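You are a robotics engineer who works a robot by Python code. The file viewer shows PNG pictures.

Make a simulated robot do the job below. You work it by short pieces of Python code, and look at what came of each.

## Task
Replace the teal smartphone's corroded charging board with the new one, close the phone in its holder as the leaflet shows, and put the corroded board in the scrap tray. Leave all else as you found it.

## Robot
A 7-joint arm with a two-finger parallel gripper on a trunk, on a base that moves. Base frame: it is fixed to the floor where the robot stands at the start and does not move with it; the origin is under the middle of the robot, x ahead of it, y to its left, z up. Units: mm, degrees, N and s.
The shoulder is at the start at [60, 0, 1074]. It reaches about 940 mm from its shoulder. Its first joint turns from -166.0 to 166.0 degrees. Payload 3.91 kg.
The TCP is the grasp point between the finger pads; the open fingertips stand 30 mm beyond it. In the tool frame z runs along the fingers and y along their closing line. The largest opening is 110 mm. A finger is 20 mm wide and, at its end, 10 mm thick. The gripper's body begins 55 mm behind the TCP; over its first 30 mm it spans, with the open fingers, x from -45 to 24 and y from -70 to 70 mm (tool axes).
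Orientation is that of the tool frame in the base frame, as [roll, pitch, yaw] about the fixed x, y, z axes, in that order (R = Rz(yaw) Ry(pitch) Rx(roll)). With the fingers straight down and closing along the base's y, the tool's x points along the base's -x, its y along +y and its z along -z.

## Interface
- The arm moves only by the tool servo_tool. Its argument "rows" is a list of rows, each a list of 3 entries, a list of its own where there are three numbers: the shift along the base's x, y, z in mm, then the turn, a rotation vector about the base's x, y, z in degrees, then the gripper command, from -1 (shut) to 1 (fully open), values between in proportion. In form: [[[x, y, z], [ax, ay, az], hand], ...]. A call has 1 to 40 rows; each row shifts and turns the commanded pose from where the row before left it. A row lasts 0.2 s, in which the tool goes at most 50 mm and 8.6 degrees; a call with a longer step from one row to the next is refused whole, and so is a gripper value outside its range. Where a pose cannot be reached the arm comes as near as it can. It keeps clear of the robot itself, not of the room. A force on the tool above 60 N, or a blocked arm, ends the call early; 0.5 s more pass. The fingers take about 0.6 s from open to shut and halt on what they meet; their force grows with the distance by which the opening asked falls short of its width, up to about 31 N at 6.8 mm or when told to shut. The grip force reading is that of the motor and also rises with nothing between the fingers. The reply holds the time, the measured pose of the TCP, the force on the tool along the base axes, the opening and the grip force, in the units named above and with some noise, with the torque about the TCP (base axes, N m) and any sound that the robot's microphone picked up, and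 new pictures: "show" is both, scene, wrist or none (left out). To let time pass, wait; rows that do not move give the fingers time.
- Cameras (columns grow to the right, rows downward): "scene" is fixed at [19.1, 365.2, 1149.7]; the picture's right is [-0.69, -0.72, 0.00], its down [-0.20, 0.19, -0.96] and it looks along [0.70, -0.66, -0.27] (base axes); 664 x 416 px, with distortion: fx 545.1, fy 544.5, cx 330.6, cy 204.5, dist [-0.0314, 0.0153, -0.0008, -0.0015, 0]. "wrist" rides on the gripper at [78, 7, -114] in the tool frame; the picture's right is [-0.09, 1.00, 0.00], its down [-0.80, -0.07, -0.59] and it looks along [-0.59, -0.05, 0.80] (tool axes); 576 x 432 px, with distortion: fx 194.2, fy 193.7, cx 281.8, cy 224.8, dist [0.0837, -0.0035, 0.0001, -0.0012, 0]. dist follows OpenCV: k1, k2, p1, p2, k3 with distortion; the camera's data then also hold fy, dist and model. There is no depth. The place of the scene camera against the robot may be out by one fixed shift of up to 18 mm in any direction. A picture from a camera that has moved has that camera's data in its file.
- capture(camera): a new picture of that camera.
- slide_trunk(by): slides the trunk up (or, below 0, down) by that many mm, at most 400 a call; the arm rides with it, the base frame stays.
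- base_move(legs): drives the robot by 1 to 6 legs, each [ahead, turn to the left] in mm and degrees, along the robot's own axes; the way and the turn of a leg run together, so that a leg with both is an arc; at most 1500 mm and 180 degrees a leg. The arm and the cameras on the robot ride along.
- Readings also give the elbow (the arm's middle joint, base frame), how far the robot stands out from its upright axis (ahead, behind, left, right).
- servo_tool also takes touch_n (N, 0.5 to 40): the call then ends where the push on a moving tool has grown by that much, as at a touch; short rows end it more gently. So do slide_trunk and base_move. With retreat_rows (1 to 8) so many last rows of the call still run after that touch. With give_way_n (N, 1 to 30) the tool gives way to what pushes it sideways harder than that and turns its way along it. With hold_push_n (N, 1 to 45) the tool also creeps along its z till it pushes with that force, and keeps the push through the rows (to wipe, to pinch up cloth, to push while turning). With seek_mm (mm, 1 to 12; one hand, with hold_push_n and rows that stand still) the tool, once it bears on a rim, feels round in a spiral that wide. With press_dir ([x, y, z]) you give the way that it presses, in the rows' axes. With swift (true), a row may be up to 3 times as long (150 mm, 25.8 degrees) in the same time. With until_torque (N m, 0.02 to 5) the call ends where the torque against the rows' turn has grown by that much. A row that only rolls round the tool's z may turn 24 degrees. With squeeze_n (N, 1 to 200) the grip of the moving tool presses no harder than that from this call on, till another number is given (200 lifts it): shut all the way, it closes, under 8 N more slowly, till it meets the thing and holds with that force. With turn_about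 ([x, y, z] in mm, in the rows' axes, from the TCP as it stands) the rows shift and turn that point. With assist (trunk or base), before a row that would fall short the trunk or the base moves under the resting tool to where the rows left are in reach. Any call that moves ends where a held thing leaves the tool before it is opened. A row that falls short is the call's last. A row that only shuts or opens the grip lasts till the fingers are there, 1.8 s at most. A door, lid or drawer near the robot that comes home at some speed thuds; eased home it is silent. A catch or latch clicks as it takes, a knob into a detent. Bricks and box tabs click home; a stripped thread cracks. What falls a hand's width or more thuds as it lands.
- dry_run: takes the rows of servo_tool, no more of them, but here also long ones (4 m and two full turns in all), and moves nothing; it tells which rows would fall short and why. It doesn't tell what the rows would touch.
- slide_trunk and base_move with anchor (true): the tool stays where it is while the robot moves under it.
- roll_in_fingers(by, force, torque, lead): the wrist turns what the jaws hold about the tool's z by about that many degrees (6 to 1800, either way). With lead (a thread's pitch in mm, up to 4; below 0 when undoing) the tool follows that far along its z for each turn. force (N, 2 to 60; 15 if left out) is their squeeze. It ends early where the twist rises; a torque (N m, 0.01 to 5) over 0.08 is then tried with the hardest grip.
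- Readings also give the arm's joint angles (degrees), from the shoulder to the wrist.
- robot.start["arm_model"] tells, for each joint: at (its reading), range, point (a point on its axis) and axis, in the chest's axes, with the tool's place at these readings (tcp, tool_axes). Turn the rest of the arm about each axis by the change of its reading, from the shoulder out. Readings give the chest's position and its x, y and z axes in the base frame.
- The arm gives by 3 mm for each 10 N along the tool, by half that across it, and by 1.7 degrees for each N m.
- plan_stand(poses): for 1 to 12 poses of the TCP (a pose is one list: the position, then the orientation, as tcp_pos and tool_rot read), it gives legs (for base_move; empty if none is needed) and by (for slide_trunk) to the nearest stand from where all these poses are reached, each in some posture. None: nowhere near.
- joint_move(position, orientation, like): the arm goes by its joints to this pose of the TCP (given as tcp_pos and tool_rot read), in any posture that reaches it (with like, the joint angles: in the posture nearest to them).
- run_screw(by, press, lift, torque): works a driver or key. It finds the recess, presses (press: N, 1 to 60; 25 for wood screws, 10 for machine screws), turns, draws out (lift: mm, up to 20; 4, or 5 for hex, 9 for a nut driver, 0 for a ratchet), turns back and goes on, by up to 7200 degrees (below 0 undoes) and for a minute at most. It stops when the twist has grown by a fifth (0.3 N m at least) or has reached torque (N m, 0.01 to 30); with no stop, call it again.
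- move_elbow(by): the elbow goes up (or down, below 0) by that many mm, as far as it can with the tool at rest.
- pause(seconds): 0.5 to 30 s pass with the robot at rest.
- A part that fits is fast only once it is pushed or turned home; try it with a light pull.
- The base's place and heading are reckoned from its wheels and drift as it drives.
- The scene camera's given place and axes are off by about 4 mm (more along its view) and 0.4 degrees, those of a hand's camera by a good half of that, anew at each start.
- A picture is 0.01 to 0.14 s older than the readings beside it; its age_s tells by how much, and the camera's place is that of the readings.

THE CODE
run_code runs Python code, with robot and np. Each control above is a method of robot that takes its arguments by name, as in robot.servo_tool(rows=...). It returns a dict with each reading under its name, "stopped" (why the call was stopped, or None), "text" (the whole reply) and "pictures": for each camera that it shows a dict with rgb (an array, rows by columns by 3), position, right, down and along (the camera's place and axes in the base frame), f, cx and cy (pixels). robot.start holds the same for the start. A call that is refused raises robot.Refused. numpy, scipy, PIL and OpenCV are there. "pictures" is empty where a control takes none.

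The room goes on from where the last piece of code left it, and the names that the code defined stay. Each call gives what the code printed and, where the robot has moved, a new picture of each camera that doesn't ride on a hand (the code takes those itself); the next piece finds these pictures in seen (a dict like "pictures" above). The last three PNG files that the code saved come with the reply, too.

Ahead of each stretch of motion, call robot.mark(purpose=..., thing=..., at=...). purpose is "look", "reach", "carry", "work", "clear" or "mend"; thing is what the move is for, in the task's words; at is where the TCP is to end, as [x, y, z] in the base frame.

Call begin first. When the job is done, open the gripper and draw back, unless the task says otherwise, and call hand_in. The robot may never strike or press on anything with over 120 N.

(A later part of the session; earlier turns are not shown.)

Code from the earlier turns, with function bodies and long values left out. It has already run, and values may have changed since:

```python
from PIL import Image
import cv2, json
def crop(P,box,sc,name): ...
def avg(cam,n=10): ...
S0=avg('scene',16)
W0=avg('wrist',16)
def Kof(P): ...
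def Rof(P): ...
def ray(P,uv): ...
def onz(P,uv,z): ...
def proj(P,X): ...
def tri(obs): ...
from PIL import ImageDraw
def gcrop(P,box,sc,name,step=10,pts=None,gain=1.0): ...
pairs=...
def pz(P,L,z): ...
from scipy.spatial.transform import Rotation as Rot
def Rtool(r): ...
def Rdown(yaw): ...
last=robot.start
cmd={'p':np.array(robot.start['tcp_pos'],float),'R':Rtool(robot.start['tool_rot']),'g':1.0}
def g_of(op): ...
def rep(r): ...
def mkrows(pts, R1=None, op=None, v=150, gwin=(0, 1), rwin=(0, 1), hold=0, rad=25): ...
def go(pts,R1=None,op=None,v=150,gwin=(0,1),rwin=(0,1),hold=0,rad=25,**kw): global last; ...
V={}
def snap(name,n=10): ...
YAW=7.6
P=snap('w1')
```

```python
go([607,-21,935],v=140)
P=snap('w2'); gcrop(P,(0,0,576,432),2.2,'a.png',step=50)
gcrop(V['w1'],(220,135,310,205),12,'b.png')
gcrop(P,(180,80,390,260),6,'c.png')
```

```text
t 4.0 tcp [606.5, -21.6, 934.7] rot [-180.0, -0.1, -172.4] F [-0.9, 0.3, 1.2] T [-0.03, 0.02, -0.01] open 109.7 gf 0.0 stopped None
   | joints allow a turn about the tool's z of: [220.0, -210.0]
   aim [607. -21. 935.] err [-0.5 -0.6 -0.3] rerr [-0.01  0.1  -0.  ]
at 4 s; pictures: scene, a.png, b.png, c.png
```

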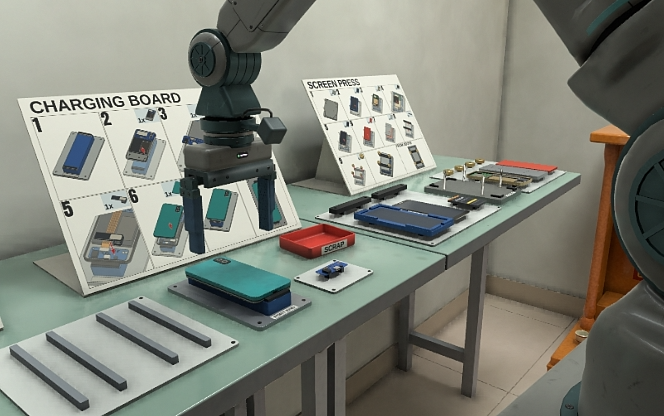

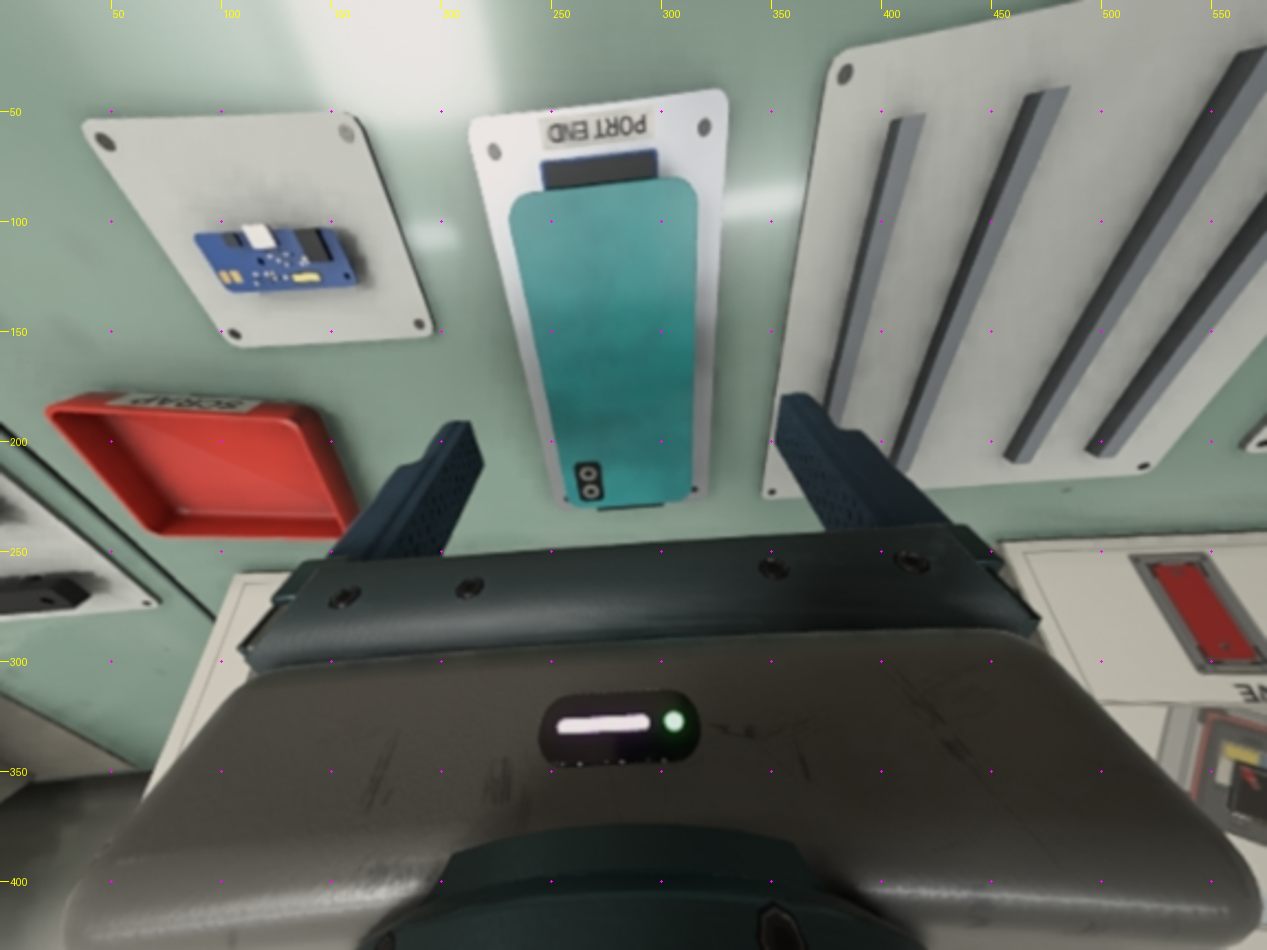

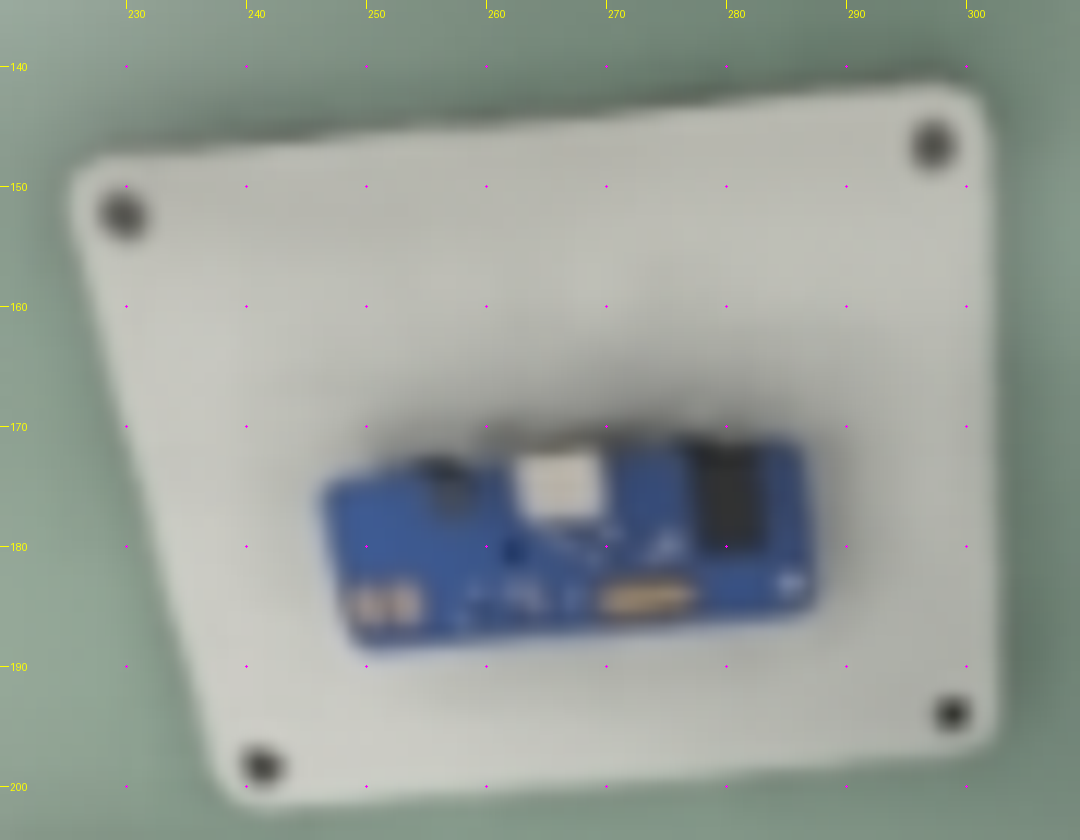

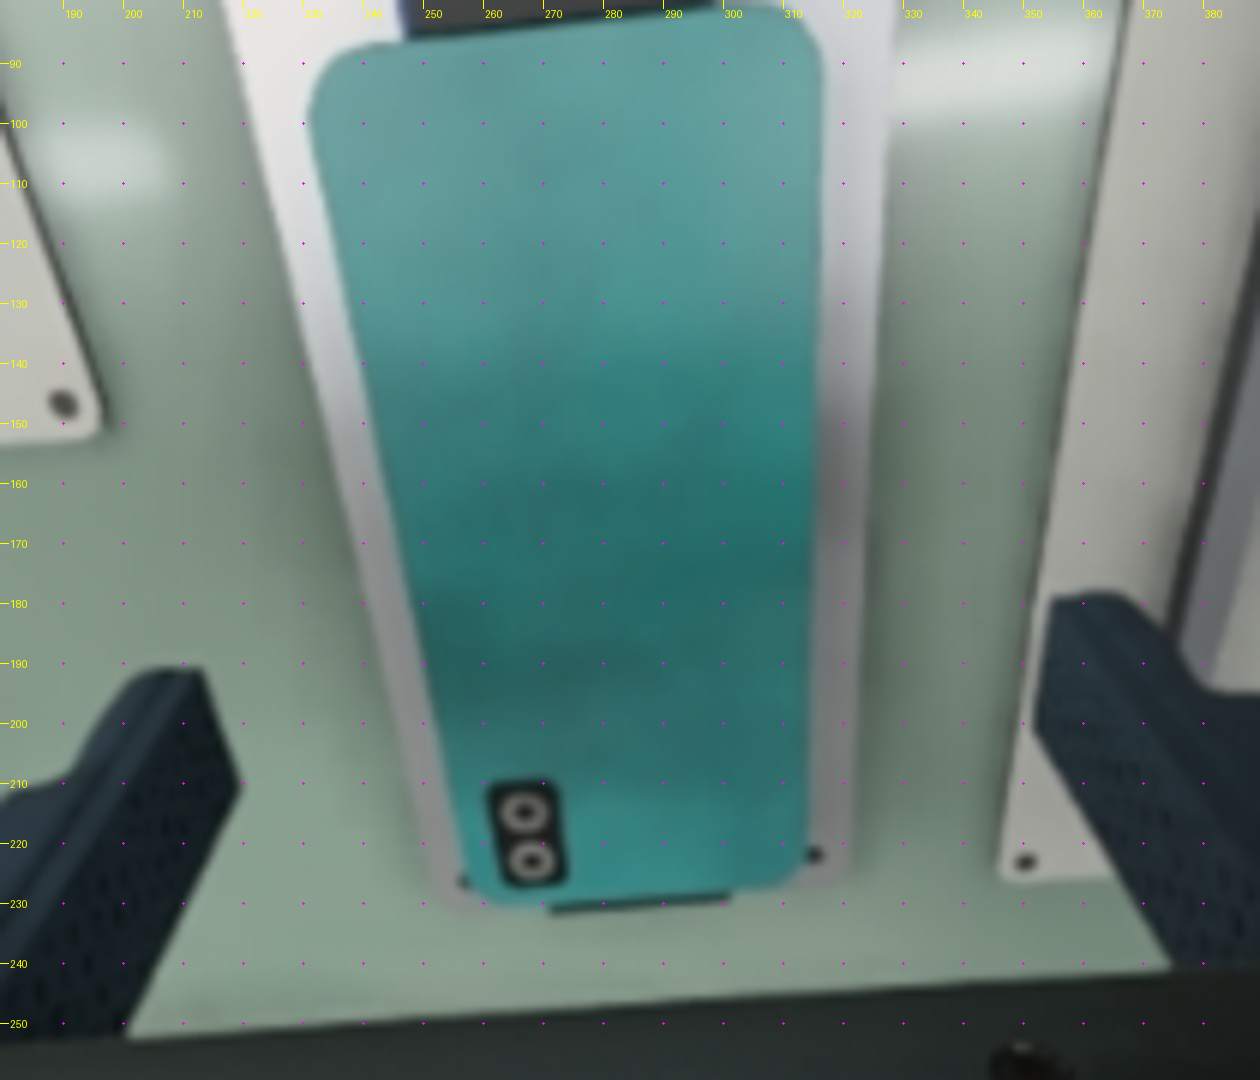

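```python
def blob(P,uv,r=5):
    g=P['rgb'].astype(float).mean(2); u,v=uv
    for it in range(4):
        ui,vi=int(round(u)),int(round(v)); yy,xx=np.mgrid[vi-r-1:vi+r+2,ui-r-1:ui+r+2]
        pa=g[yy,xx]; d=np.hypot(xx-u,yy-v)
        bg=np.median(pa[(d>r-1)&(d<=r+.5)]); mn=pa[d<=r-1].min()
        w=np.clip((bg-pa)/(bg-mn)-.35,0,None)*(d<=r)
        from scipy import ndimage as ndi
        lab,n=ndi.label(w>0); k=lab.flat[np.argmax(w*(d<=2.5))]; w=w*(lab==k)
        u,v=(w*xx).sum()/w.sum(),(w*yy).sum()/w.sum()
    return np.array([u,v])
V['s0']=S0
raw={'s0':{'hNL':((259,322.2),3),'hNR':((303,299.3),3),'hFL':((174.6,286),3),'nNL':((333,289.1),3),'nNR':((368.7,270.4),3),'nFR':((334,260),3),'nFL':((297.4,277.2),3),'rNR':((232.6,341.8),3),'rFR':((140.6,297.5),3)},
'w0':{'nNR':((330.1,219.7),3),'nFR':((332.1,240.5),2),'nFL':((367.9,235),2),'hNL':((436.9,204.3),3),'rNR':((465.5,195.6),3),'rFL':((543.4,245.6),3)},
'w1':{'nNR':((229.7,152.4),4),'nNL':((297.3,146.6),4),'nFR':((241.3,198.2),3),'nFL':((298.8,194),3),'hNR':((340.2,148.8),4),'hNL':((409,141),4),'rNR':((457,127.3),4),'rFL':((547,238),3)},
'w2':{'nNR':((47.5,64),7),'nNL':((157,60),6),'nFR':((106,151.4),5),'nFL':((190,146.8),4),'hNR':((224,68.4),6),'hNL':((319.5,57.3),6),'rNR':((383.6,33),7),'rFL':((519.5,211.3),4),'rFR':((350.4,223),3)}}
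OBS={}
for k,d in raw.items():
    for n,(uv,r) in d.items():
        b=blob(V[k],uv,r); print(k,n,b,b-uv)
        OBS[(k,n)]=b if np.linalg.norm(b-uv)<.7 else np.array(uv,float)
for k in ('w0','w1','w2'):
    P=V[k]; R=Rtool(P['rot']).as_matrix(); print(R.T@(P['position']-P['tcp']),np.round(Rof(P)@R,4).tolist())
P=V['w2'];R=Rtool(P['rot']).as_matrix()
tips=np.array([[sx*10,sy*(109.7/2+t),30] for sy in (-1,1) for sx in (1,-1) for t in (0,10)])
pp=proj(P,tips@R.T+P['tcp']); print(pp)
gcrop(P,(180,175,240,235),14,'a.png',step=5,pts=pp,gain=1.5); gcrop(P,(335,165,395,225),14,'b.png',step=5,pts=pp,gain=1.5)
S2=avg('scene',10);V['s2']=S2
ps=proj(S2,tips@R.T+P['tcp']); gcrop(S2,(170,190,290,265),10,'c.png',step=5,pts=ps,gain=1.5);print(ps)
```

```text
s0 hNL [259.14 322.45] [0.14 0.25]
s0 hNR [303.17 299.53] [0.17 0.23]
s0 hFL [174.86 286.  ] [0.26 0.  ]
s0 nNL [333.3  289.19] [0.3  0.09]
s0 nNR [368.71 270.66] [0.01 0.26]
s0 nFR [333.86 260.  ] [-0.14  0.  ]
s0 nFL [297.52 277.27] [0.12 0.07]
s0 rNR [232.66 341.85] [0.06 0.05]
s0 rFR [140.48 297.6 ] [-0.12  0.1 ]
w0 nNR [329.78 216.65] [-0.32 -3.05]
w0 nFR [332.   240.64] [-0.1   0.14]
w0 nFL [368.03 235.56] [0.13 0.56]
w0 hNL [436.83 204.41] [-0.07  0.11]
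w0 rNR [465.49 195.61] [-0.01  0.01]
w0 rFL [543.37 245.77] [-0.03  0.17]
w1 nNR [229.82 152.47] [0.12 0.07]
w1 nNL [297.27 146.64] [-0.03  0.04]
w1 nFR [241.35 198.4 ] [0.05 0.2 ]
w1 nFL [298.85 194.02] [0.05 0.02]
w1 hNR [340.4  149.14] [0.2  0.34]
w1 hNL [408.93 141.31] [-0.07  0.31]
w1 rNR [457.1  127.56] [0.1  0.26]
w1 rFL [547.32 238.12] [0.32 0.12]
w2 nNR [47.43 64.11] [-0.07  0.11]
w2 nNL [157.19  60.34] [0.19 0.34]
w2 nFR [106.29 151.5 ] [0.29 0.1 ]
w2 nFL [190.17 146.92] [0.17 0.12]
w2 hNR [224.39  68.6 ] [0.39 0.2 ]
w2 hNL [319.68  57.46] [0.18 0.16]
w2 rNR [383.83  33.26] [0.23 0.26]
w2 rFL [519.49 211.55] [-0.01  0.25]
w2 rFR [350.48 223.31] [0.08 0.31]
[  77.89    5.44 -113.  ] [[-0.0899, 0.9959, -0.0012], [-0.8014, -0.0731, -0.5937], [-0.5914, -0.0525, 0.8046]]
[  76.42    8.24 -113.79] [[-0.0909, 0.9958, 0.0005], [-0.802, -0.0729, -0.5928], [-0.5904, -0.0544, 0.8053]]
[  78.82    5.85 -114.16] [[-0.0869, 0.9963, -0.0009], [-0.7997, -0.0702, -0.5962], [-0.5941, -0.051, 0.8029]]
[[214.51 192.06]
 [202.19 192.91]
 [221.4  212.66]
 [210.   213.46]
 [351.6  181.03]
 [364.93 179.8 ]
 [348.41 203.17]
 [360.7  202.19]]
[[271.55 232.3 ]
 [276.52 230.55]
 [261.56 229.53]
 [266.56 227.84]
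 [209.91 253.92]
 [203.56 256.14]
 [199.84 250.44]
 [193.49 252.59]]
at 4 s; pictures: a.png, b.png, c.png
```

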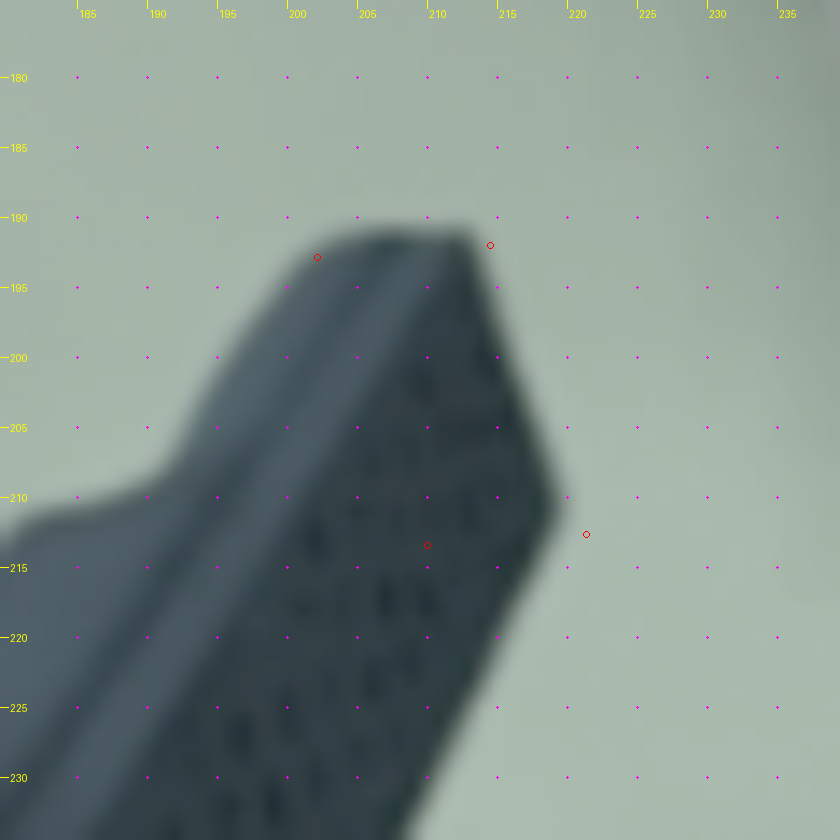

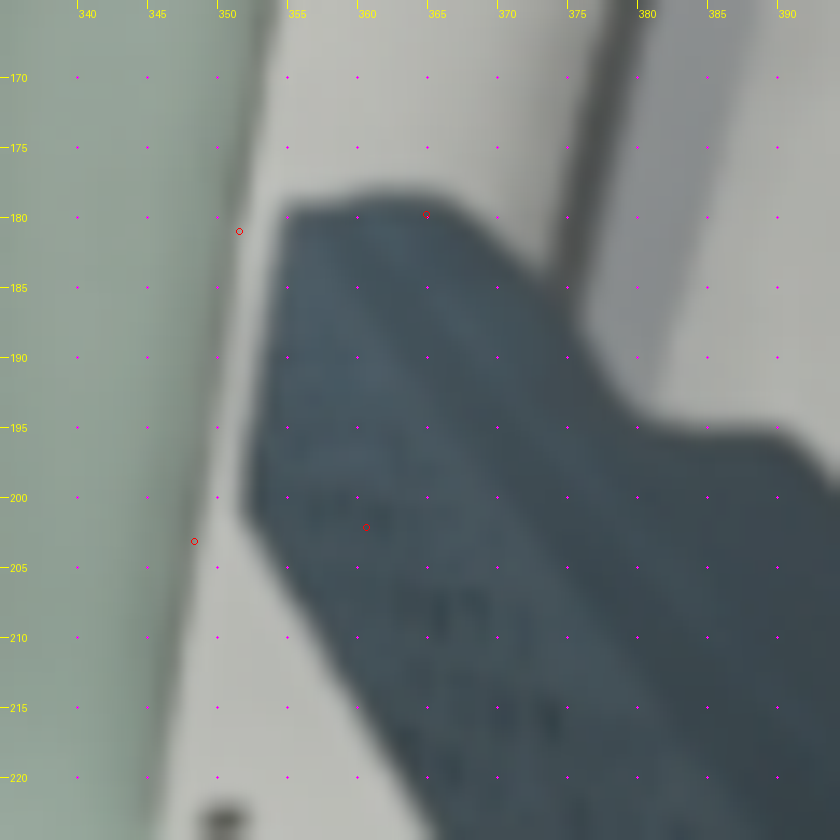

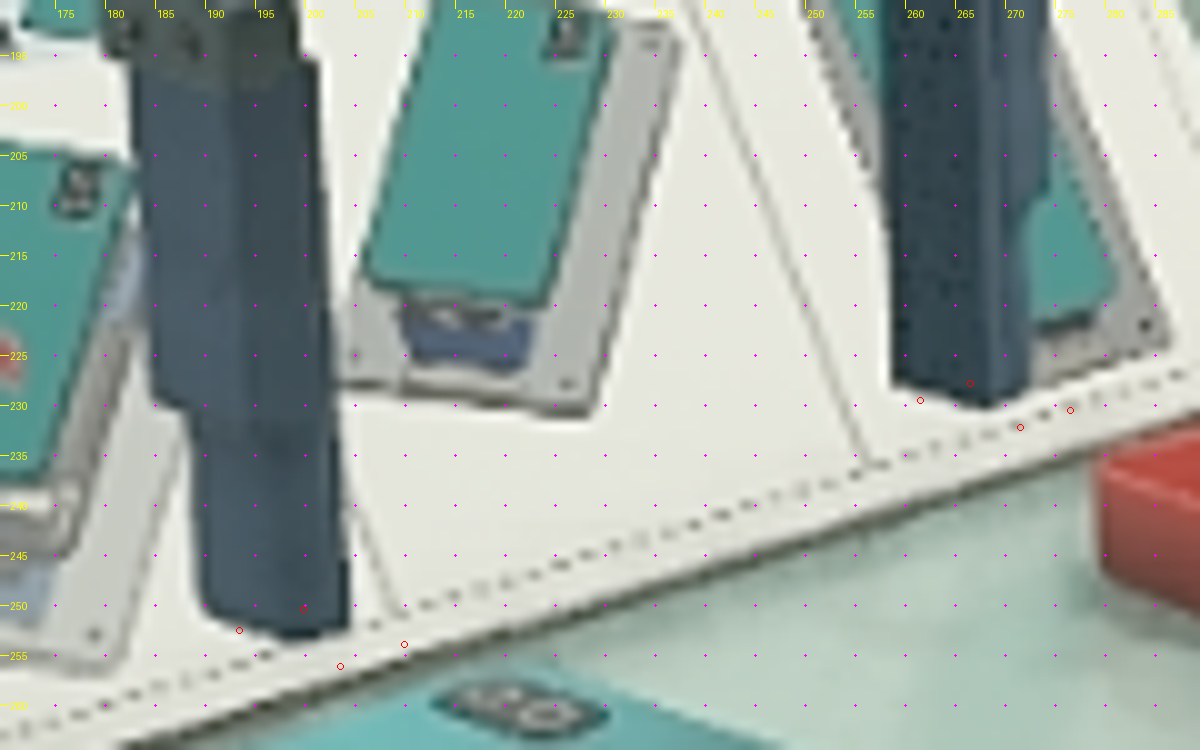

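```python
W0['cmd']={'p':np.array(robot.start['tcp_pos'],float),'R':Rtool(robot.start['tool_rot']),'g':1.0}
for k in ('w0','w1','w2'):
    P=V[k]; R=P['cmd']['R'].as_matrix(); print(R.T@(P['position']-P['cmd']['p']),np.round(Rof(P)@R,4).tolist())
print(last['text'])
print(robot.start['tool_rot'],robot.start['tcp_pos'])
```

```text
[  77.89    5.44 -113.  ] [[-0.0899, 0.9959, -0.0012], [-0.8014, -0.0731, -0.5937], [-0.5914, -0.0525, 0.8046]]
[  75.83    7.09 -114.2 ] [[-0.0874, 0.9961, -0.0012], [-0.8022, -0.0711, -0.5927], [-0.5905, -0.051, 0.8054]]
[  79.19    5.32 -114.  ] [[-0.0869, 0.9963, -0.0007], [-0.8007, -0.0702, -0.5948], [-0.5927, -0.051, 0.8039]]
time: 4.0
tcp_pos: [606.5, -21.6, 934.7]
tool_rot: [-180.0, -0.1, -172.4]
contact_force: [-0.9, 0.3, 1.2]
ft_torque: [-0.03, 0.02, -0.01]
opening: 109.7
grip_force: 0.0
joint angles: [19.3, 40.3, 24.2, 94.7, -20.4, 49.5, 5.6]
elbow: [322.8, -73.4, 1341.8]
joints allow a turn about the tool's z of: [220.0, -210.0]
trunk travel left (down, up): [-519.0, 91.0]
robot x, y, heading: [-0.6, 2.9, -0.2]
stands out: [660.0, 250.0, 258.0, 258.0]
chest position: [0.2, 0.2, 1073.5]
chest axes: [[1.0, 0.0001, 0.0], [-0.0001, 1.0, 0.0], [0.0, 0.0, 1.0]]
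[-180.0, 0.0, -179.9] [338.2, -315.5, 1092.4]
at 4 s; pictures: none, as the robot has not moved
```

```python
from scipy.optimize import least_squares
def orth(M): u,s,vt=np.linalg.svd(M); return u@vt
Rc0=orth(np.array([[-0.0875,0.9961,-0.001],[-0.8013,-0.0708,-0.594],[-0.5917,-0.051,0.8046]])); tc0=np.array([78,6.6,-114.])
Rs0=orth(Rof(S0)); ts0=np.array([19.1,365.2,1149.7])
def mkcam(P,R,t):
    Q=dict(P); Q['right'],Q['down'],Q['along']=R; Q['position']=t; return Q
rv=lambda v: Rot.from_rotvec(v,degrees=True).as_matrix()
TIPW=[((1,-1),(213.2,190.7)),((-1,-1),(219.9,210.9)),((1,1),(354.6,179.0)),((-1,1),(351.6,200.8))]
TIPS=[('w2',(1,-1),(268.4,230.5)),('w2',(-1,-1),(258.6,228.0)),('w2',(1,1),(204.6,252.3))]
ZOBS=[]
CAL={}
def BA(verbose=True):
    views=sorted({k for k,n in OBS if k[0]=='w'}); names=sorted({n for k,n in OBS})
    X0=[]
    for n in names:
        if 'L' in CAL and n in CAL['L']: X0.append(CAL['L'][n]); continue
        o=[(V[k],uv) for (k,m),uv in OBS.items() if m==n]
        X0.append(tri(o)[0] if len(o)>1 else onz(o[0][0],o[0][1],826))
    def un(x):
        Rc=Rc0@rv(x[0:3]); tc=tc0+x[3:6]; Rs=Rs0@rv(x[6:9]); ts=ts0+x[9:12]; i=13
        C={'s0':mkcam(S0,Rs,ts)}; T={}
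        for k in views:
            R=rv(x[i:i+3])@V[k]['cmd']['R'].as_matrix(); p=V[k]['cmd']['p']+x[i+3:i+6]; i+=6
            T[k]=(R,p); C[k]=mkcam(V[k],Rc@R.T,p+R@tc)
        L=dict(zip(names,x[i:].reshape(-1,3)))
        return Rc,tc,C,T,L
    def res(x):
        Rc,tc,C,T,L=un(x)
        r=[x[0:3]/.3,x[3:6]/2.5,x[6:9]/.4,x[9:12]/9,[(x[12]-3)/2]]
        for j in range(len(views)): r+=[x[13+6*j:16+6*j]/.12,x[16+6*j:19+6*j]/.6]
        for k in C:
            ns=[n for (kk,n) in OBS if kk==k]
            r.append(((proj(C[k],[L[n] for n in ns])-np.array([OBS[k,n] for n in ns]))/.2).ravel())
        Cw=mkcam(W0,Rc,tc)
        for (sx,sy),uv in TIPW: r.append((proj(Cw,[sx*10,sy*(109.7+x[12])/2,30])[0]-uv)/.3)
        for k,(sx,sy),uv in TIPS: r.append((proj(C['s0'],T[k][0]@[sx*10,sy*(V[k]['open']+x[12])/2,30]+T[k][1])[0]-uv)/.35)
        for pre in ('h','nr'):
            z=np.array([L[n][2] for n in names if n[0] in pre]); r.append((z-z.mean())/.1)
        return np.concatenate(r)
    x0=np.r_[np.zeros(13+6*len(views)),np.ravel(X0)]
    s=least_squares(res,x0,loss='soft_l1'); x=s.x
    Rc,tc,C,T,L=un(x); CAL.update(Rc=Rc,tc=tc,C=C,T=T,L=L,x=x)
    sd=np.sqrt(np.diag(np.linalg.inv(s.jac.T@s.jac)))
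    if verbose:
        print('cost',s.cost,len(s.fun)-len(x)); print('wrist',x[:6],sd[:6]); print('scene',x[6:12],sd[6:12],'gap',x[12])
        for j,k in enumerate(views): print(k,x[13+6*j:19+6*j])
        for j,n in enumerate(names): print(n,L[n],sd[13+6*len(views)+3*j:][:3],'maxres',max(np.abs(proj(C[k],L[n])[0]-uv).max() for (k,m),uv in OBS.items() if m==n).round(2))
BA()
L=CAL['L']
for a,b in [('hNL','hNR'),('hFL','hNL'),('nNL','nNR'),('nFL','nFR'),('nFL','nNL'),('nFR','nNR'),('rFR','rNR'),('rFL','rFR')]:
    d=L[a]-L[b]; print(a,b,np.linalg.norm(d).round(2),np.degrees(np.arctan2(d[1],d[0])).round(2))
```

```text
cost 12.005583559784199 58
wrist [ 0.07  0.03 -0.1  -1.08 -1.54 -0.46] [0.11 0.15 0.13 0.51 0.4  0.64]
scene [ 0.05 -0.03  0.2  -1.84 -0.99 -1.76] [0.1  0.12 0.16 2.29 2.24 1.94] gap 3.0434863552914577
w0 [ 0.02 -0.01 -0.13 -0.04 -0.37  0.08]
w1 [ 0.02 -0.02  0.04  0.34  0.33 -0.25]
w2 [ 0.02  0.06 -0.   -0.26  0.03  0.17]
hFL [687.96  28.08 825.82] [1.47 0.93 0.77] maxres 0.0
hNL [517.3    6.12 825.8 ] [0.69 0.63 0.76] maxres 0.16
hNR [528.11 -75.4  825.83] [0.66 0.51 0.76] maxres 0.12
nFL [ 594.99 -122.33  823.88] [0.72 0.52 0.74] maxres 0.55
nFR [ 606.52 -209.81  823.89] [0.8  0.62 0.74] maxres 0.27
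nNL [ 527.39 -131.07  823.87] [0.67 0.5  0.74] maxres 0.17
nNR [ 538.93 -218.74  823.86] [0.74 0.6  0.74] maxres 0.2
rFL [662.86 281.21 823.87] [1.25 1.62 0.74] maxres 0.12
rFR [689.48  79.32 823.87] [1.03 0.83 0.74] maxres 0.05
rNR [502.76  54.92 823.87] [0.74 0.76 0.74] maxres 0.08
hNL hNR 82.23 97.55
hFL hNL 172.07 7.33
nNL nNR 88.43 97.5
nFL nFR 88.23 97.51
nFL nNL 68.16 7.36
nFR nNR 68.17 7.53
rFR rNR 188.32 7.44
rFL rFR 203.64 97.51
at 4 s; pictures: none, as the robot has not moved
```

```python
YAW=7.47; eu=np.array([np.cos(np.radians(YAW)),np.sin(np.radians(YAW)),0]); ev=np.array([-eu[1],eu[0],0]); ez=np.array([0,0,1.])
O=np.array([607.97,-23.46,0])
def Wd(u,v,z): return O+u*eu+v*ev+z*ez
def Lc(X): X=np.array(X)-O; return np.array([X@eu,X@ev,X@ez]).T
def cam(k):
    if k in CAL['C']: return CAL['C'][k]
    P=V[k]
    if k[0]=='s': c=CAL['C']['s0']; return mkcam(P,Rof(c),c['position'])
    R=P['cmd']['R'].as_matrix(); return mkcam(P,CAL['Rc']@R.T,P['cmd']['p']+R@CAL['tc'])
def ortho(P,z,ur,vr,sc,name=None,step=10,gain=1.0):
    us=np.arange(ur[1],ur[0],-1/sc); vs=np.arange(vr[1],vr[0],-1/sc)
    U,Vv=np.meshgrid(us,vs,indexing='ij'); X=O+U[...,None]*eu+Vv[...,None]*ev+z*ez
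    c=(X-P['position'])@Rof(P).T; x=c[...,0]/c[...,2]; y=c[...,1]/c[...,2]; k1,k2,p1,p2,k3=P['dist']; r2=x*x+y*y; f=1+k1*r2+k2*r2*r2
    mx=(x*f+2*p1*x*y+p2*(r2+2*x*x))*P['f']+P['cx']; my=(y*f+p1*(r2+2*y*y)+2*p2*x*y)*P['fy']+P['cy']
    a=cv2.remap(P['rgb'],mx.astype(np.float32),my.astype(np.float32),cv2.INTER_CUBIC)
    if gain!=1: a=(255*(a/255.)**(1/gain)).astype(np.uint8)
    im=Image.fromarray(a)
    if step:
        d=ImageDraw.Draw(im)
        for u in range(int(np.ceil(ur[0]/step))*step,int(ur[1]),step):
            y=(ur[1]-u)*sc; d.text((2,y-5),str(u),fill='yellow')
            for v in range(int(np.ceil(vr[0]/step))*step,int(vr[1]),step):
                x=(vr[1]-v)*sc; d.line([(x-2,y),(x+2,y)],fill='magenta'); d.line([(x,y-2),(x,y+2)],fill='magenta')
        for v in range(int(np.ceil(vr[0]/step))*step,int(vr[1]),step): d.text(((vr[1]-v)*sc-5,2),str(v),fill='yellow')
    if name: im.save(name)
    return im
def hcat(ims,name):
    o=Image.new('RGB',(sum(i.width+4 for i in ims),max(i.height for i in ims)));x=0
    for i in ims: o.paste(i,(x,0)); x+=i.width+4
    o.save(name)
def vcat(ims,name):
    o=Image.new('RGB',(max(i.width for i in ims),sum(i.height+4 for i in ims)));y=0
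    for i in ims: o.paste(i,(0,y)); y+=i.height+4
    o.save(name)
hcat([ortho(cam(k),853,(-95,95),(-50,50),4.5) for k in ('w2','w1','s0')],'a.png')
for a,b in [((266.8,214.8),(224.5,260.8)),((268.1,222.9),(218.6,259))]:
    X,r=tri([(cam('w2'),a),(cam('s0'),b)]);print(Lc(X),r)
```

```text
[ 48.9  -21.24 854.72] [array([-0.1, -0.1]), array([-0.1, -0. ])]
[ 61.49 -21.13 854.35] [array([0.1, 0.1]), array([0.1, 0. ])]
at 4 s; pictures: a.png
```

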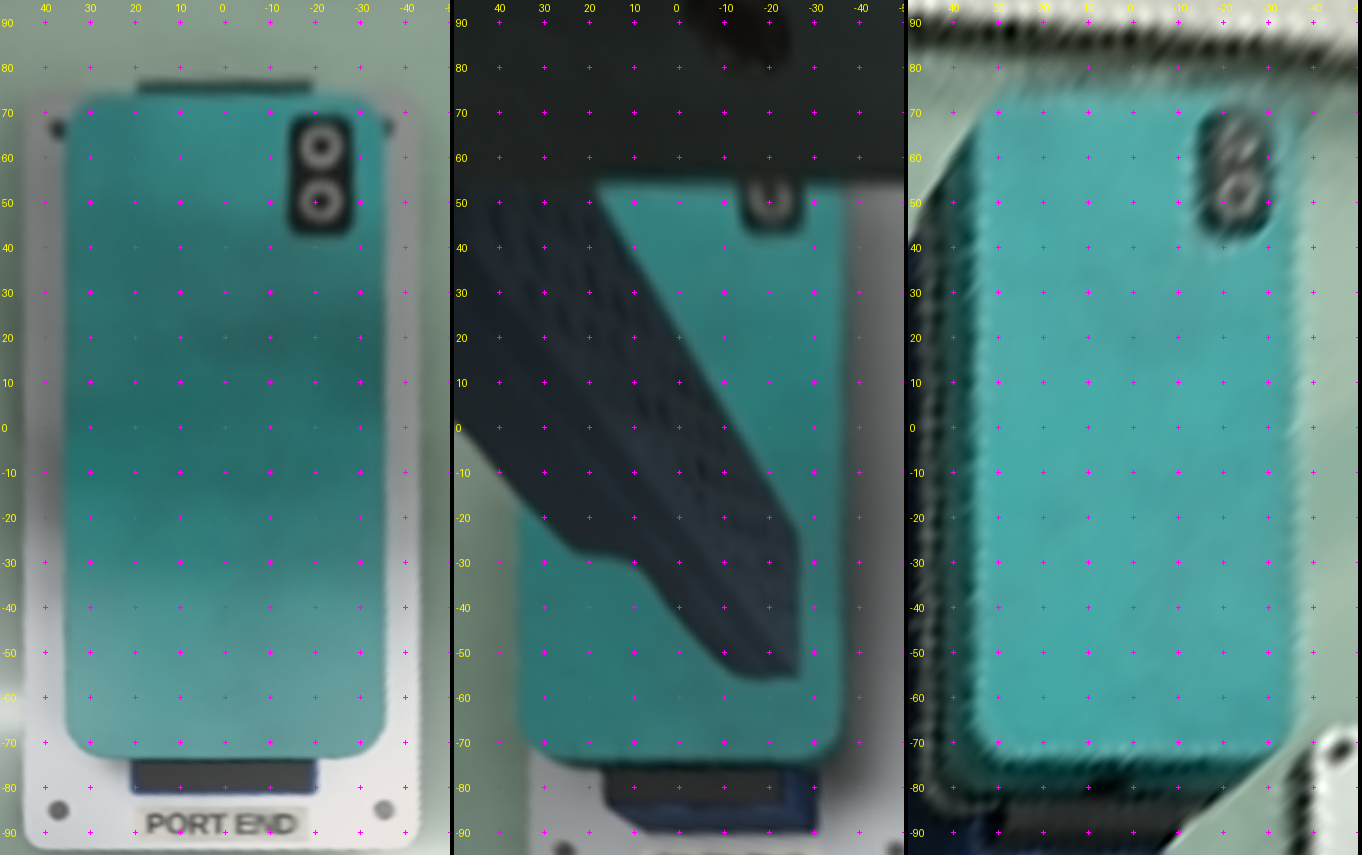

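```python
def sample(P,X):
    c=(X-P['position'])@Rof(P).T; x=c[...,0]/c[...,2]; y=c[...,1]/c[...,2]; k1,k2,p1,p2,k3=P['dist']; r2=x*x+y*y; f=1+k1*r2+k2*r2*r2
    mx=(x*f+2*p1*x*y+p2*(r2+2*x*x))*P['f']+P['cx']; my=(y*f+p1*(r2+2*y*y)+2*p2*x*y)*P['fy']+P['cy']
    return cv2.remap(P['rgb'],mx.astype(np.float32),my.astype(np.float32),cv2.INTER_CUBIC)
def side(P,axis,val,hr,zr,sc,name=None,gain=1.5,step=5):
    hs=np.arange(hr[1],hr[0],-1/sc); zs=np.arange(zr[1],zr[0],-1/sc); Z,H=np.meshgrid(zs,hs,indexing='ij')
    X=O+Z[...,None]*ez+(val*ev+H[...,None]*eu if axis=='v' else val*eu+H[...,None]*ev)
    a=sample(P,X); im=Image.fromarray((255*(a/255.)**(1/gain)).astype(np.uint8)); d=ImageDraw.Draw(im)
    for z in range(int(np.ceil(zr[0]/step))*step,int(zr[1]),step):
        y=(zr[1]-z)*sc; d.text((2,y-5),str(z),fill='yellow')
        for h in range(int(np.ceil(hr[0]/10))*10,int(hr[1]),10):
            x=(hr[1]-h)*sc; d.line([(x-2,y),(x+2,y)],fill='magenta')
    for h in range(int(np.ceil(hr[0]/10))*10,int(hr[1]),10): d.text(((hr[1]-h)*sc-5,2),str(h),fill='yellow')
    if name: im.save(name)
    return im
vcat([side(cam('s0'),'v',35.5,(-85,85),(825,865),8,gain=1.8),side(cam('s0'),'u',-73.6,(-45,45),(825,865),8,gain=1.8),side(cam('w1'),'u',-73.6,(-45,45),(825,865),8,gain=1.8)],'a.png')
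hcat([ortho(cam(k),832,(-105,105),(80,310),3) for k in ('w2','s0')],'b.png')
zs=np.arange(856,840,-.5);us=np.arange(-50,50,.5);Z,U=np.meshgrid(zs,us,indexing='ij')
a=sample(cam('s0'),O+Z[...,None]*ez+35.5*ev+U[...,None]*eu).mean(1)
for z,c in zip(zs,a): print(z,c.round())
```

```text
856.0 [ 79. 170. 167.]
855.5 [ 83. 172. 169.]
855.0 [ 87. 173. 170.]
854.5 [ 88. 170. 167.]
854.0 [ 82. 159. 156.]
853.5 [ 68. 139. 136.]
853.0 [ 50. 115. 112.]
852.5 [34. 93. 90.]
852.0 [25. 79. 76.]
851.5 [24. 72. 69.]
851.0 [27. 71. 68.]
850.5 [33. 73. 69.]
850.0 [37. 74. 71.]
849.5 [40. 73. 69.]
849.0 [38. 67. 64.]
848.5 [32. 58. 55.]
848.0 [26. 49. 45.]
847.5 [27. 46. 42.]
847.0 [36. 51. 48.]
846.5 [50. 63. 60.]
846.0 [61. 72. 69.]
845.5 [61. 71. 69.]
845.0 [52. 60. 59.]
844.5 [37. 44. 45.]
844.0 [23. 30. 32.]
843.5 [14. 21. 24.]
843.0 [ 9. 16. 21.]
842.5 [ 7. 15. 21.]
842.0 [ 8. 15. 22.]
841.5 [ 9. 16. 24.]
841.0 [ 9. 16. 25.]
840.5 [ 9. 16. 25.]
at 4 s; pictures: a.png, b.png
```

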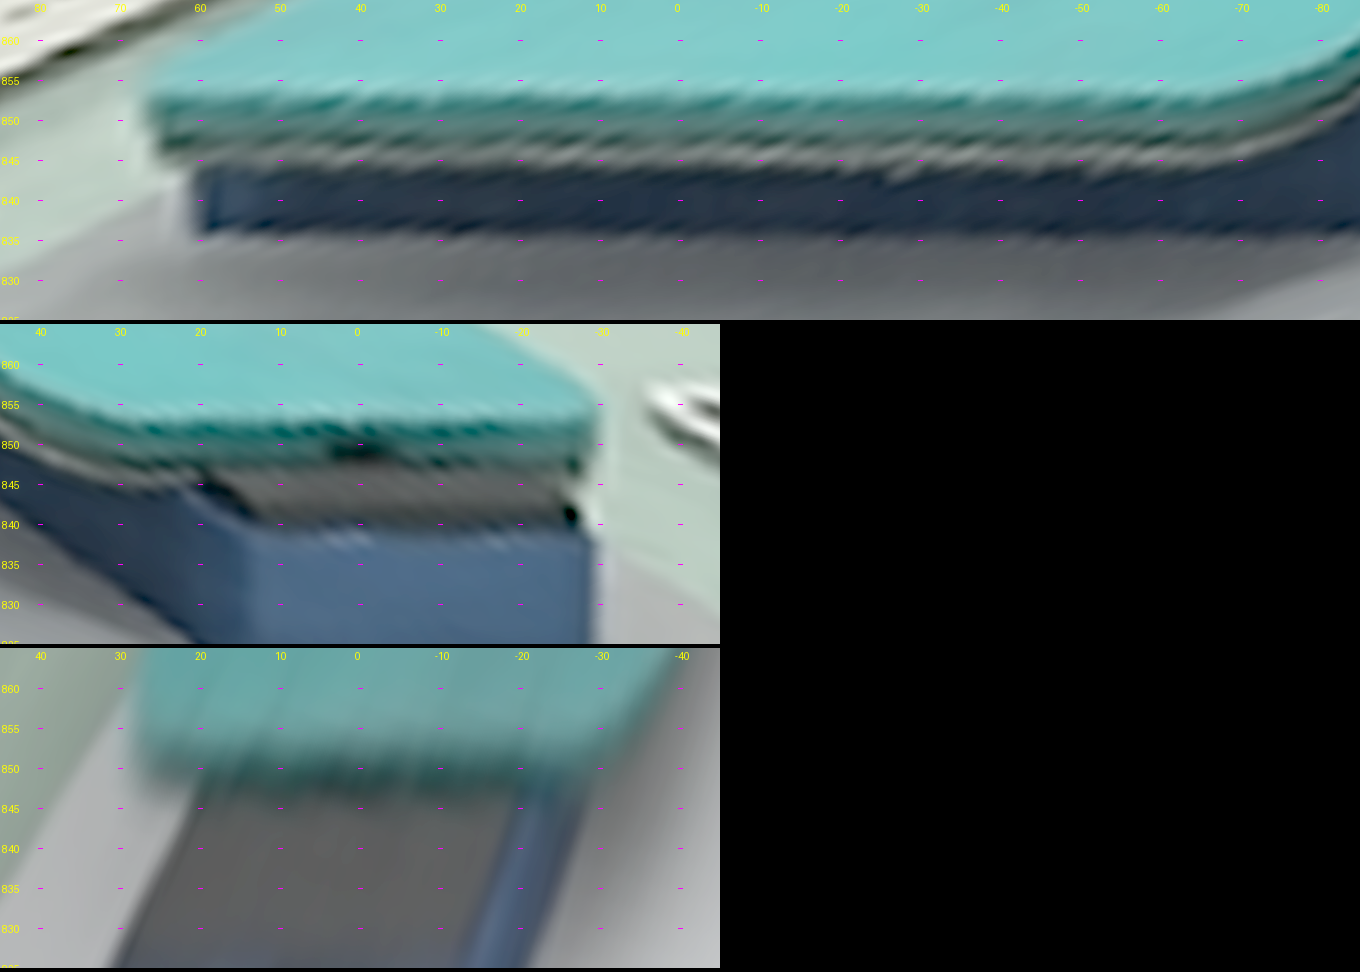

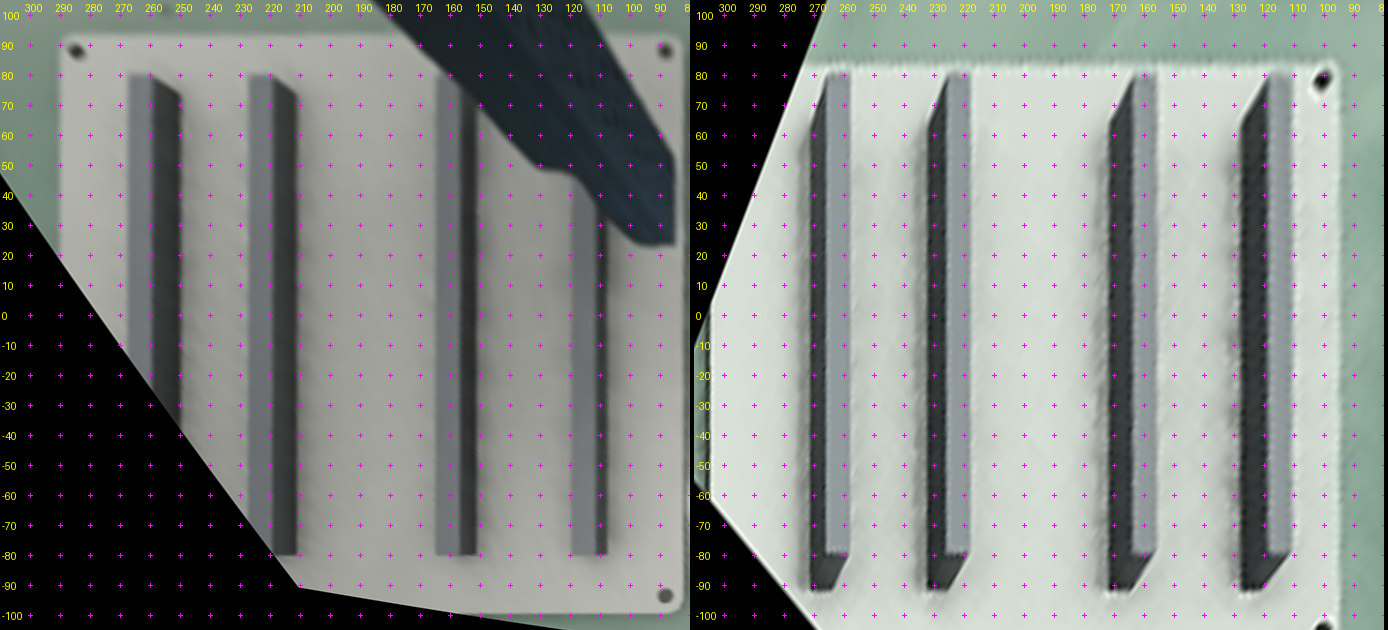

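```python
R0=Rdown(YAW)
pc=Wd(0.3,0,878.6)
robot.mark(purpose='reach',thing="teal smartphone's back cover",at=pc.tolist())
go(pc,R0,op=84,v=70,hold=1)
snap('w3'); V['s3']=avg('scene',8)
def tipsw(k,op=None):
    P=V[k]; R,p=CAL['T'][k] if k in CAL['T'] else (P['cmd']['R'].as_matrix(),P['cmd']['p'])
    op=P['open']+3 if op is None else op
    return np.array([[sx*10,sy*(op/2+t),30] for sy in (-1,1) for sx in (1,-1) for t in (0,9)])@R.T+p
gcrop(V['s3'],(170,240,300,320),9,'a.png',pts=proj(cam('s3'),tipsw('w3')),gain=1.5)
gcrop(V['w3'],(0,0,576,300),2.4,'b.png',step=50,pts=proj(cam('w3'),list(CAL['L'].values())))
```

```text
t 5.4 tcp [607.0, -23.1, 880.1] rot [179.8, -0.2, -172.3] F [0.3, -0.8, 0.2] T [-0.01, 0.04, 0.0] open 84.0 gf 0.1 stopped None
   | joints allow a turn about the tool's z of: [220.0, -210.0]
   aim [608.27 -23.42 878.6 ] err [-1.27  0.32  1.5 ] rerr [0.17 0.22 0.23]
at 5 s; pictures: scene, a.png, b.png
```

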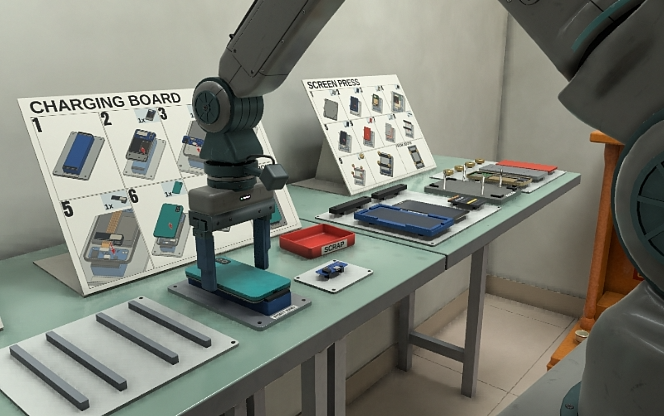

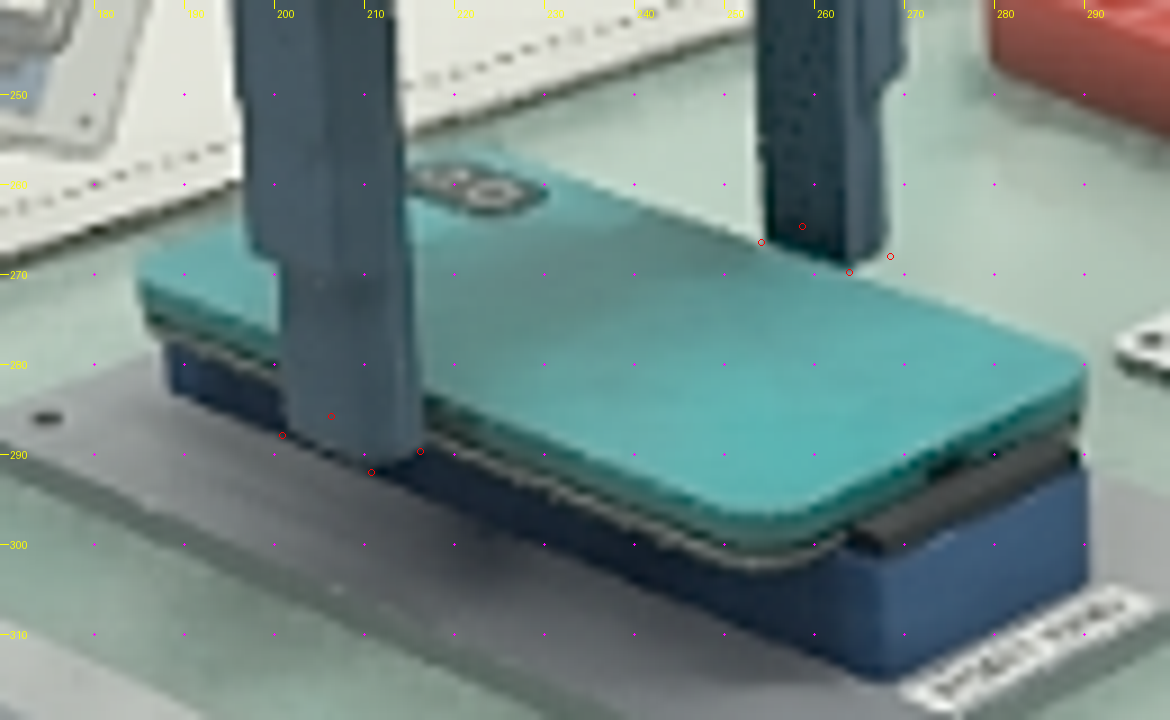

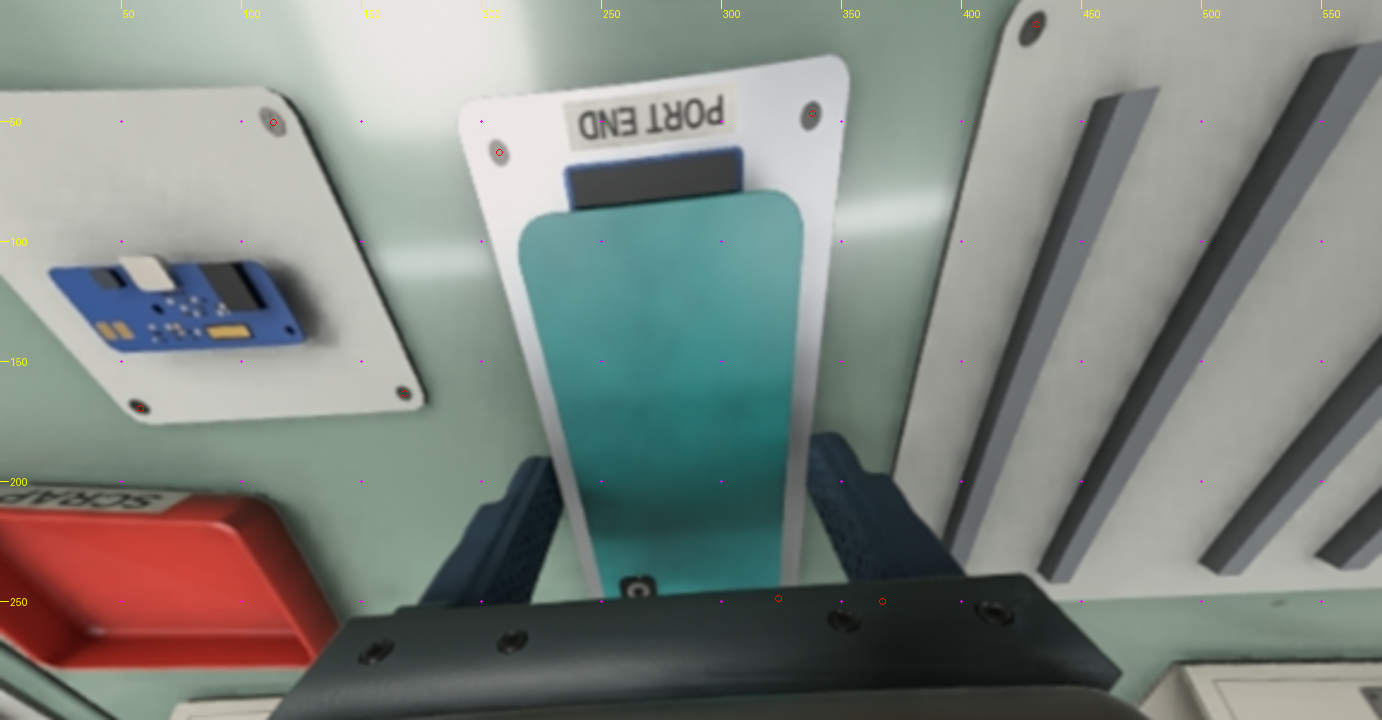

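```python
from scipy import ndimage as ndi
def findscrew(P,X):
    s=np.arange(-7,7.01,.2); A,B=np.meshgrid(s,s,indexing='ij')
    uv=proj(P,X)[0]
    if not(6<uv[0]<P['rgb'].shape[1]-6 and 6<uv[1]<P['rgb'].shape[0]-6): return None
    g=sample(P,X+A[...,None]*eu+B[...,None]*ev).astype(np.float32).mean(2)
    t=np.arange(-4,4.01,.2); a,b=np.meshgrid(t,t,indexing='ij'); T=ndi.gaussian_filter((np.hypot(a,b)>2.5).astype(np.float32),3)
    m=cv2.matchTemplate(g,T,cv2.TM_CCOEFF_NORMED); i,j=np.unravel_index(m.argmax(),m.shape)
    if m[i,j]<.88 or i in(0,m.shape[0]-1) or j in (0,m.shape[1]-1): return None
    di=.5*(m[i-1,j]-m[i+1,j])/(m[i-1,j]-2*m[i,j]+m[i+1,j]); dj=.5*(m[i,j-1]-m[i,j+1])/(m[i,j-1]-2*m[i,j]+m[i,j+1])
    return proj(P,X+(-3+(i+di)*.2)*eu+(-3+(j+dj)*.2)*ev)[0]
def addview(k):
    P=cam(k); got=[]
    for n,X in CAL['L'].items():
        if n[0] not in 'hnr': continue
        uv=findscrew(P,X)
        if uv is not None: OBS[k,n]=uv; got.append(n)
    print(k,got)
for k in ('w1','w2','w3'): addview(k)
BA()
print(Lc(CAL['T']['w3'][1]))
for n,X in CAL['L'].items(): print(n,Lc(X))
hcat([ortho(cam(k),853.2,(-95,95),(-55,55),4.5) for k in ('w3','w2')],'a.png')
a=sample(cam('s0'),O+Z[...,None]*ez+35.5*ev+U[...,None]*eu).mean(1)
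print([(z,int(c[1])) for z,c in zip(zs.tolist(),a)])
```

```text
w1 ['hNL', 'hNR', 'nFL', 'nFR', 'nNL', 'nNR', 'rFL', 'rNR']
w2 ['hFL', 'hNL', 'hNR', 'nFL', 'nFR', 'nNL', 'nNR', 'rFL', 'rFR', 'rNR']
w3 ['hNL', 'hNR', 'nFL', 'nFR', 'nNL', 'rNR']
cost 14.553399128755235 72
wrist [ 0.09 -0.   -0.11 -1.11 -1.59 -0.56] [0.11 0.14 0.12 0.48 0.38 0.62]
scene [ 0.05 -0.05  0.25 -1.7  -0.31 -1.47] [0.09 0.1  0.16 2.09 2.11 1.74] gap 3.097916770586378
w0 [ 0.01 -0.   -0.17 -0.05 -0.44  0.03]
w1 [ 0.   -0.03 -0.01  0.4   0.2  -0.36]
w2 [-0.    0.04 -0.05 -0.11 -0.07 -0.02]
w3 [ 0.07  0.02  0.14 -0.17  0.26  0.34]
hFL [688.13  28.06 825.63] [0.8  0.61 0.66] maxres 0.03
hNL [517.38   6.12 825.61] [0.56 0.52 0.66] maxres 0.18
hNR [528.19 -75.49 825.63] [0.54 0.42 0.66] maxres 0.09
nFL [ 595.08 -122.48  823.62] [0.59 0.43 0.65] maxres 0.55
nFR [ 606.54 -210.05  823.63] [0.7  0.55 0.65] maxres 0.26
nNL [ 527.44 -131.26  823.62] [0.58 0.44 0.65] maxres 0.14
nNR [ 538.89 -218.93  823.6 ] [0.67 0.55 0.65] maxres 0.18
rFL [663.32 281.18 823.61] [1.05 1.44 0.66] maxres 0.12
rFR [689.79  79.22 823.61] [0.83 0.7  0.65] maxres 0.04
rNR [503.07  54.94 823.6 ] [0.6  0.65 0.65] maxres 0.17
[  0.16   0.28 878.94]
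hFL [ 86.18  40.66 825.63]
hNL [-85.98  41.11 825.61]
hNR [-85.87 -41.22 825.63]
nFL [-25.65 -96.5  823.62]
nFR [ -25.67 -184.82  823.63]
nNL [-93.86 -96.41 823.62]
nNR [ -93.91 -184.83  823.6 ]
rFL [ 94.49 294.86 823.61]
rFR [ 94.48  91.17 823.61]
rNR [-93.82  91.38 823.6 ]
[(856.0, 169), (855.5, 171), (855.0, 172), (854.5, 171), (854.0, 162), (853.5, 145), (853.0, 122), (852.5, 99), (852.0, 82), (851.5, 73), (851.0, 71), (850.5, 72), (850.0, 73), (849.5, 73), (849.0, 69), (848.5, 60), (848.0, 51), (847.5, 45), (847.0, 48), (846.5, 59), (846.0, 69), (845.5, 72), (845.0, 64), (844.5, 49), (844.0, 33), (843.5, 22), (843.0, 16), (842.5, 14), (842.0, 14), (841.5, 15), (841.0, 15), (840.5, 16)]
at 5 s; pictures: a.png
```

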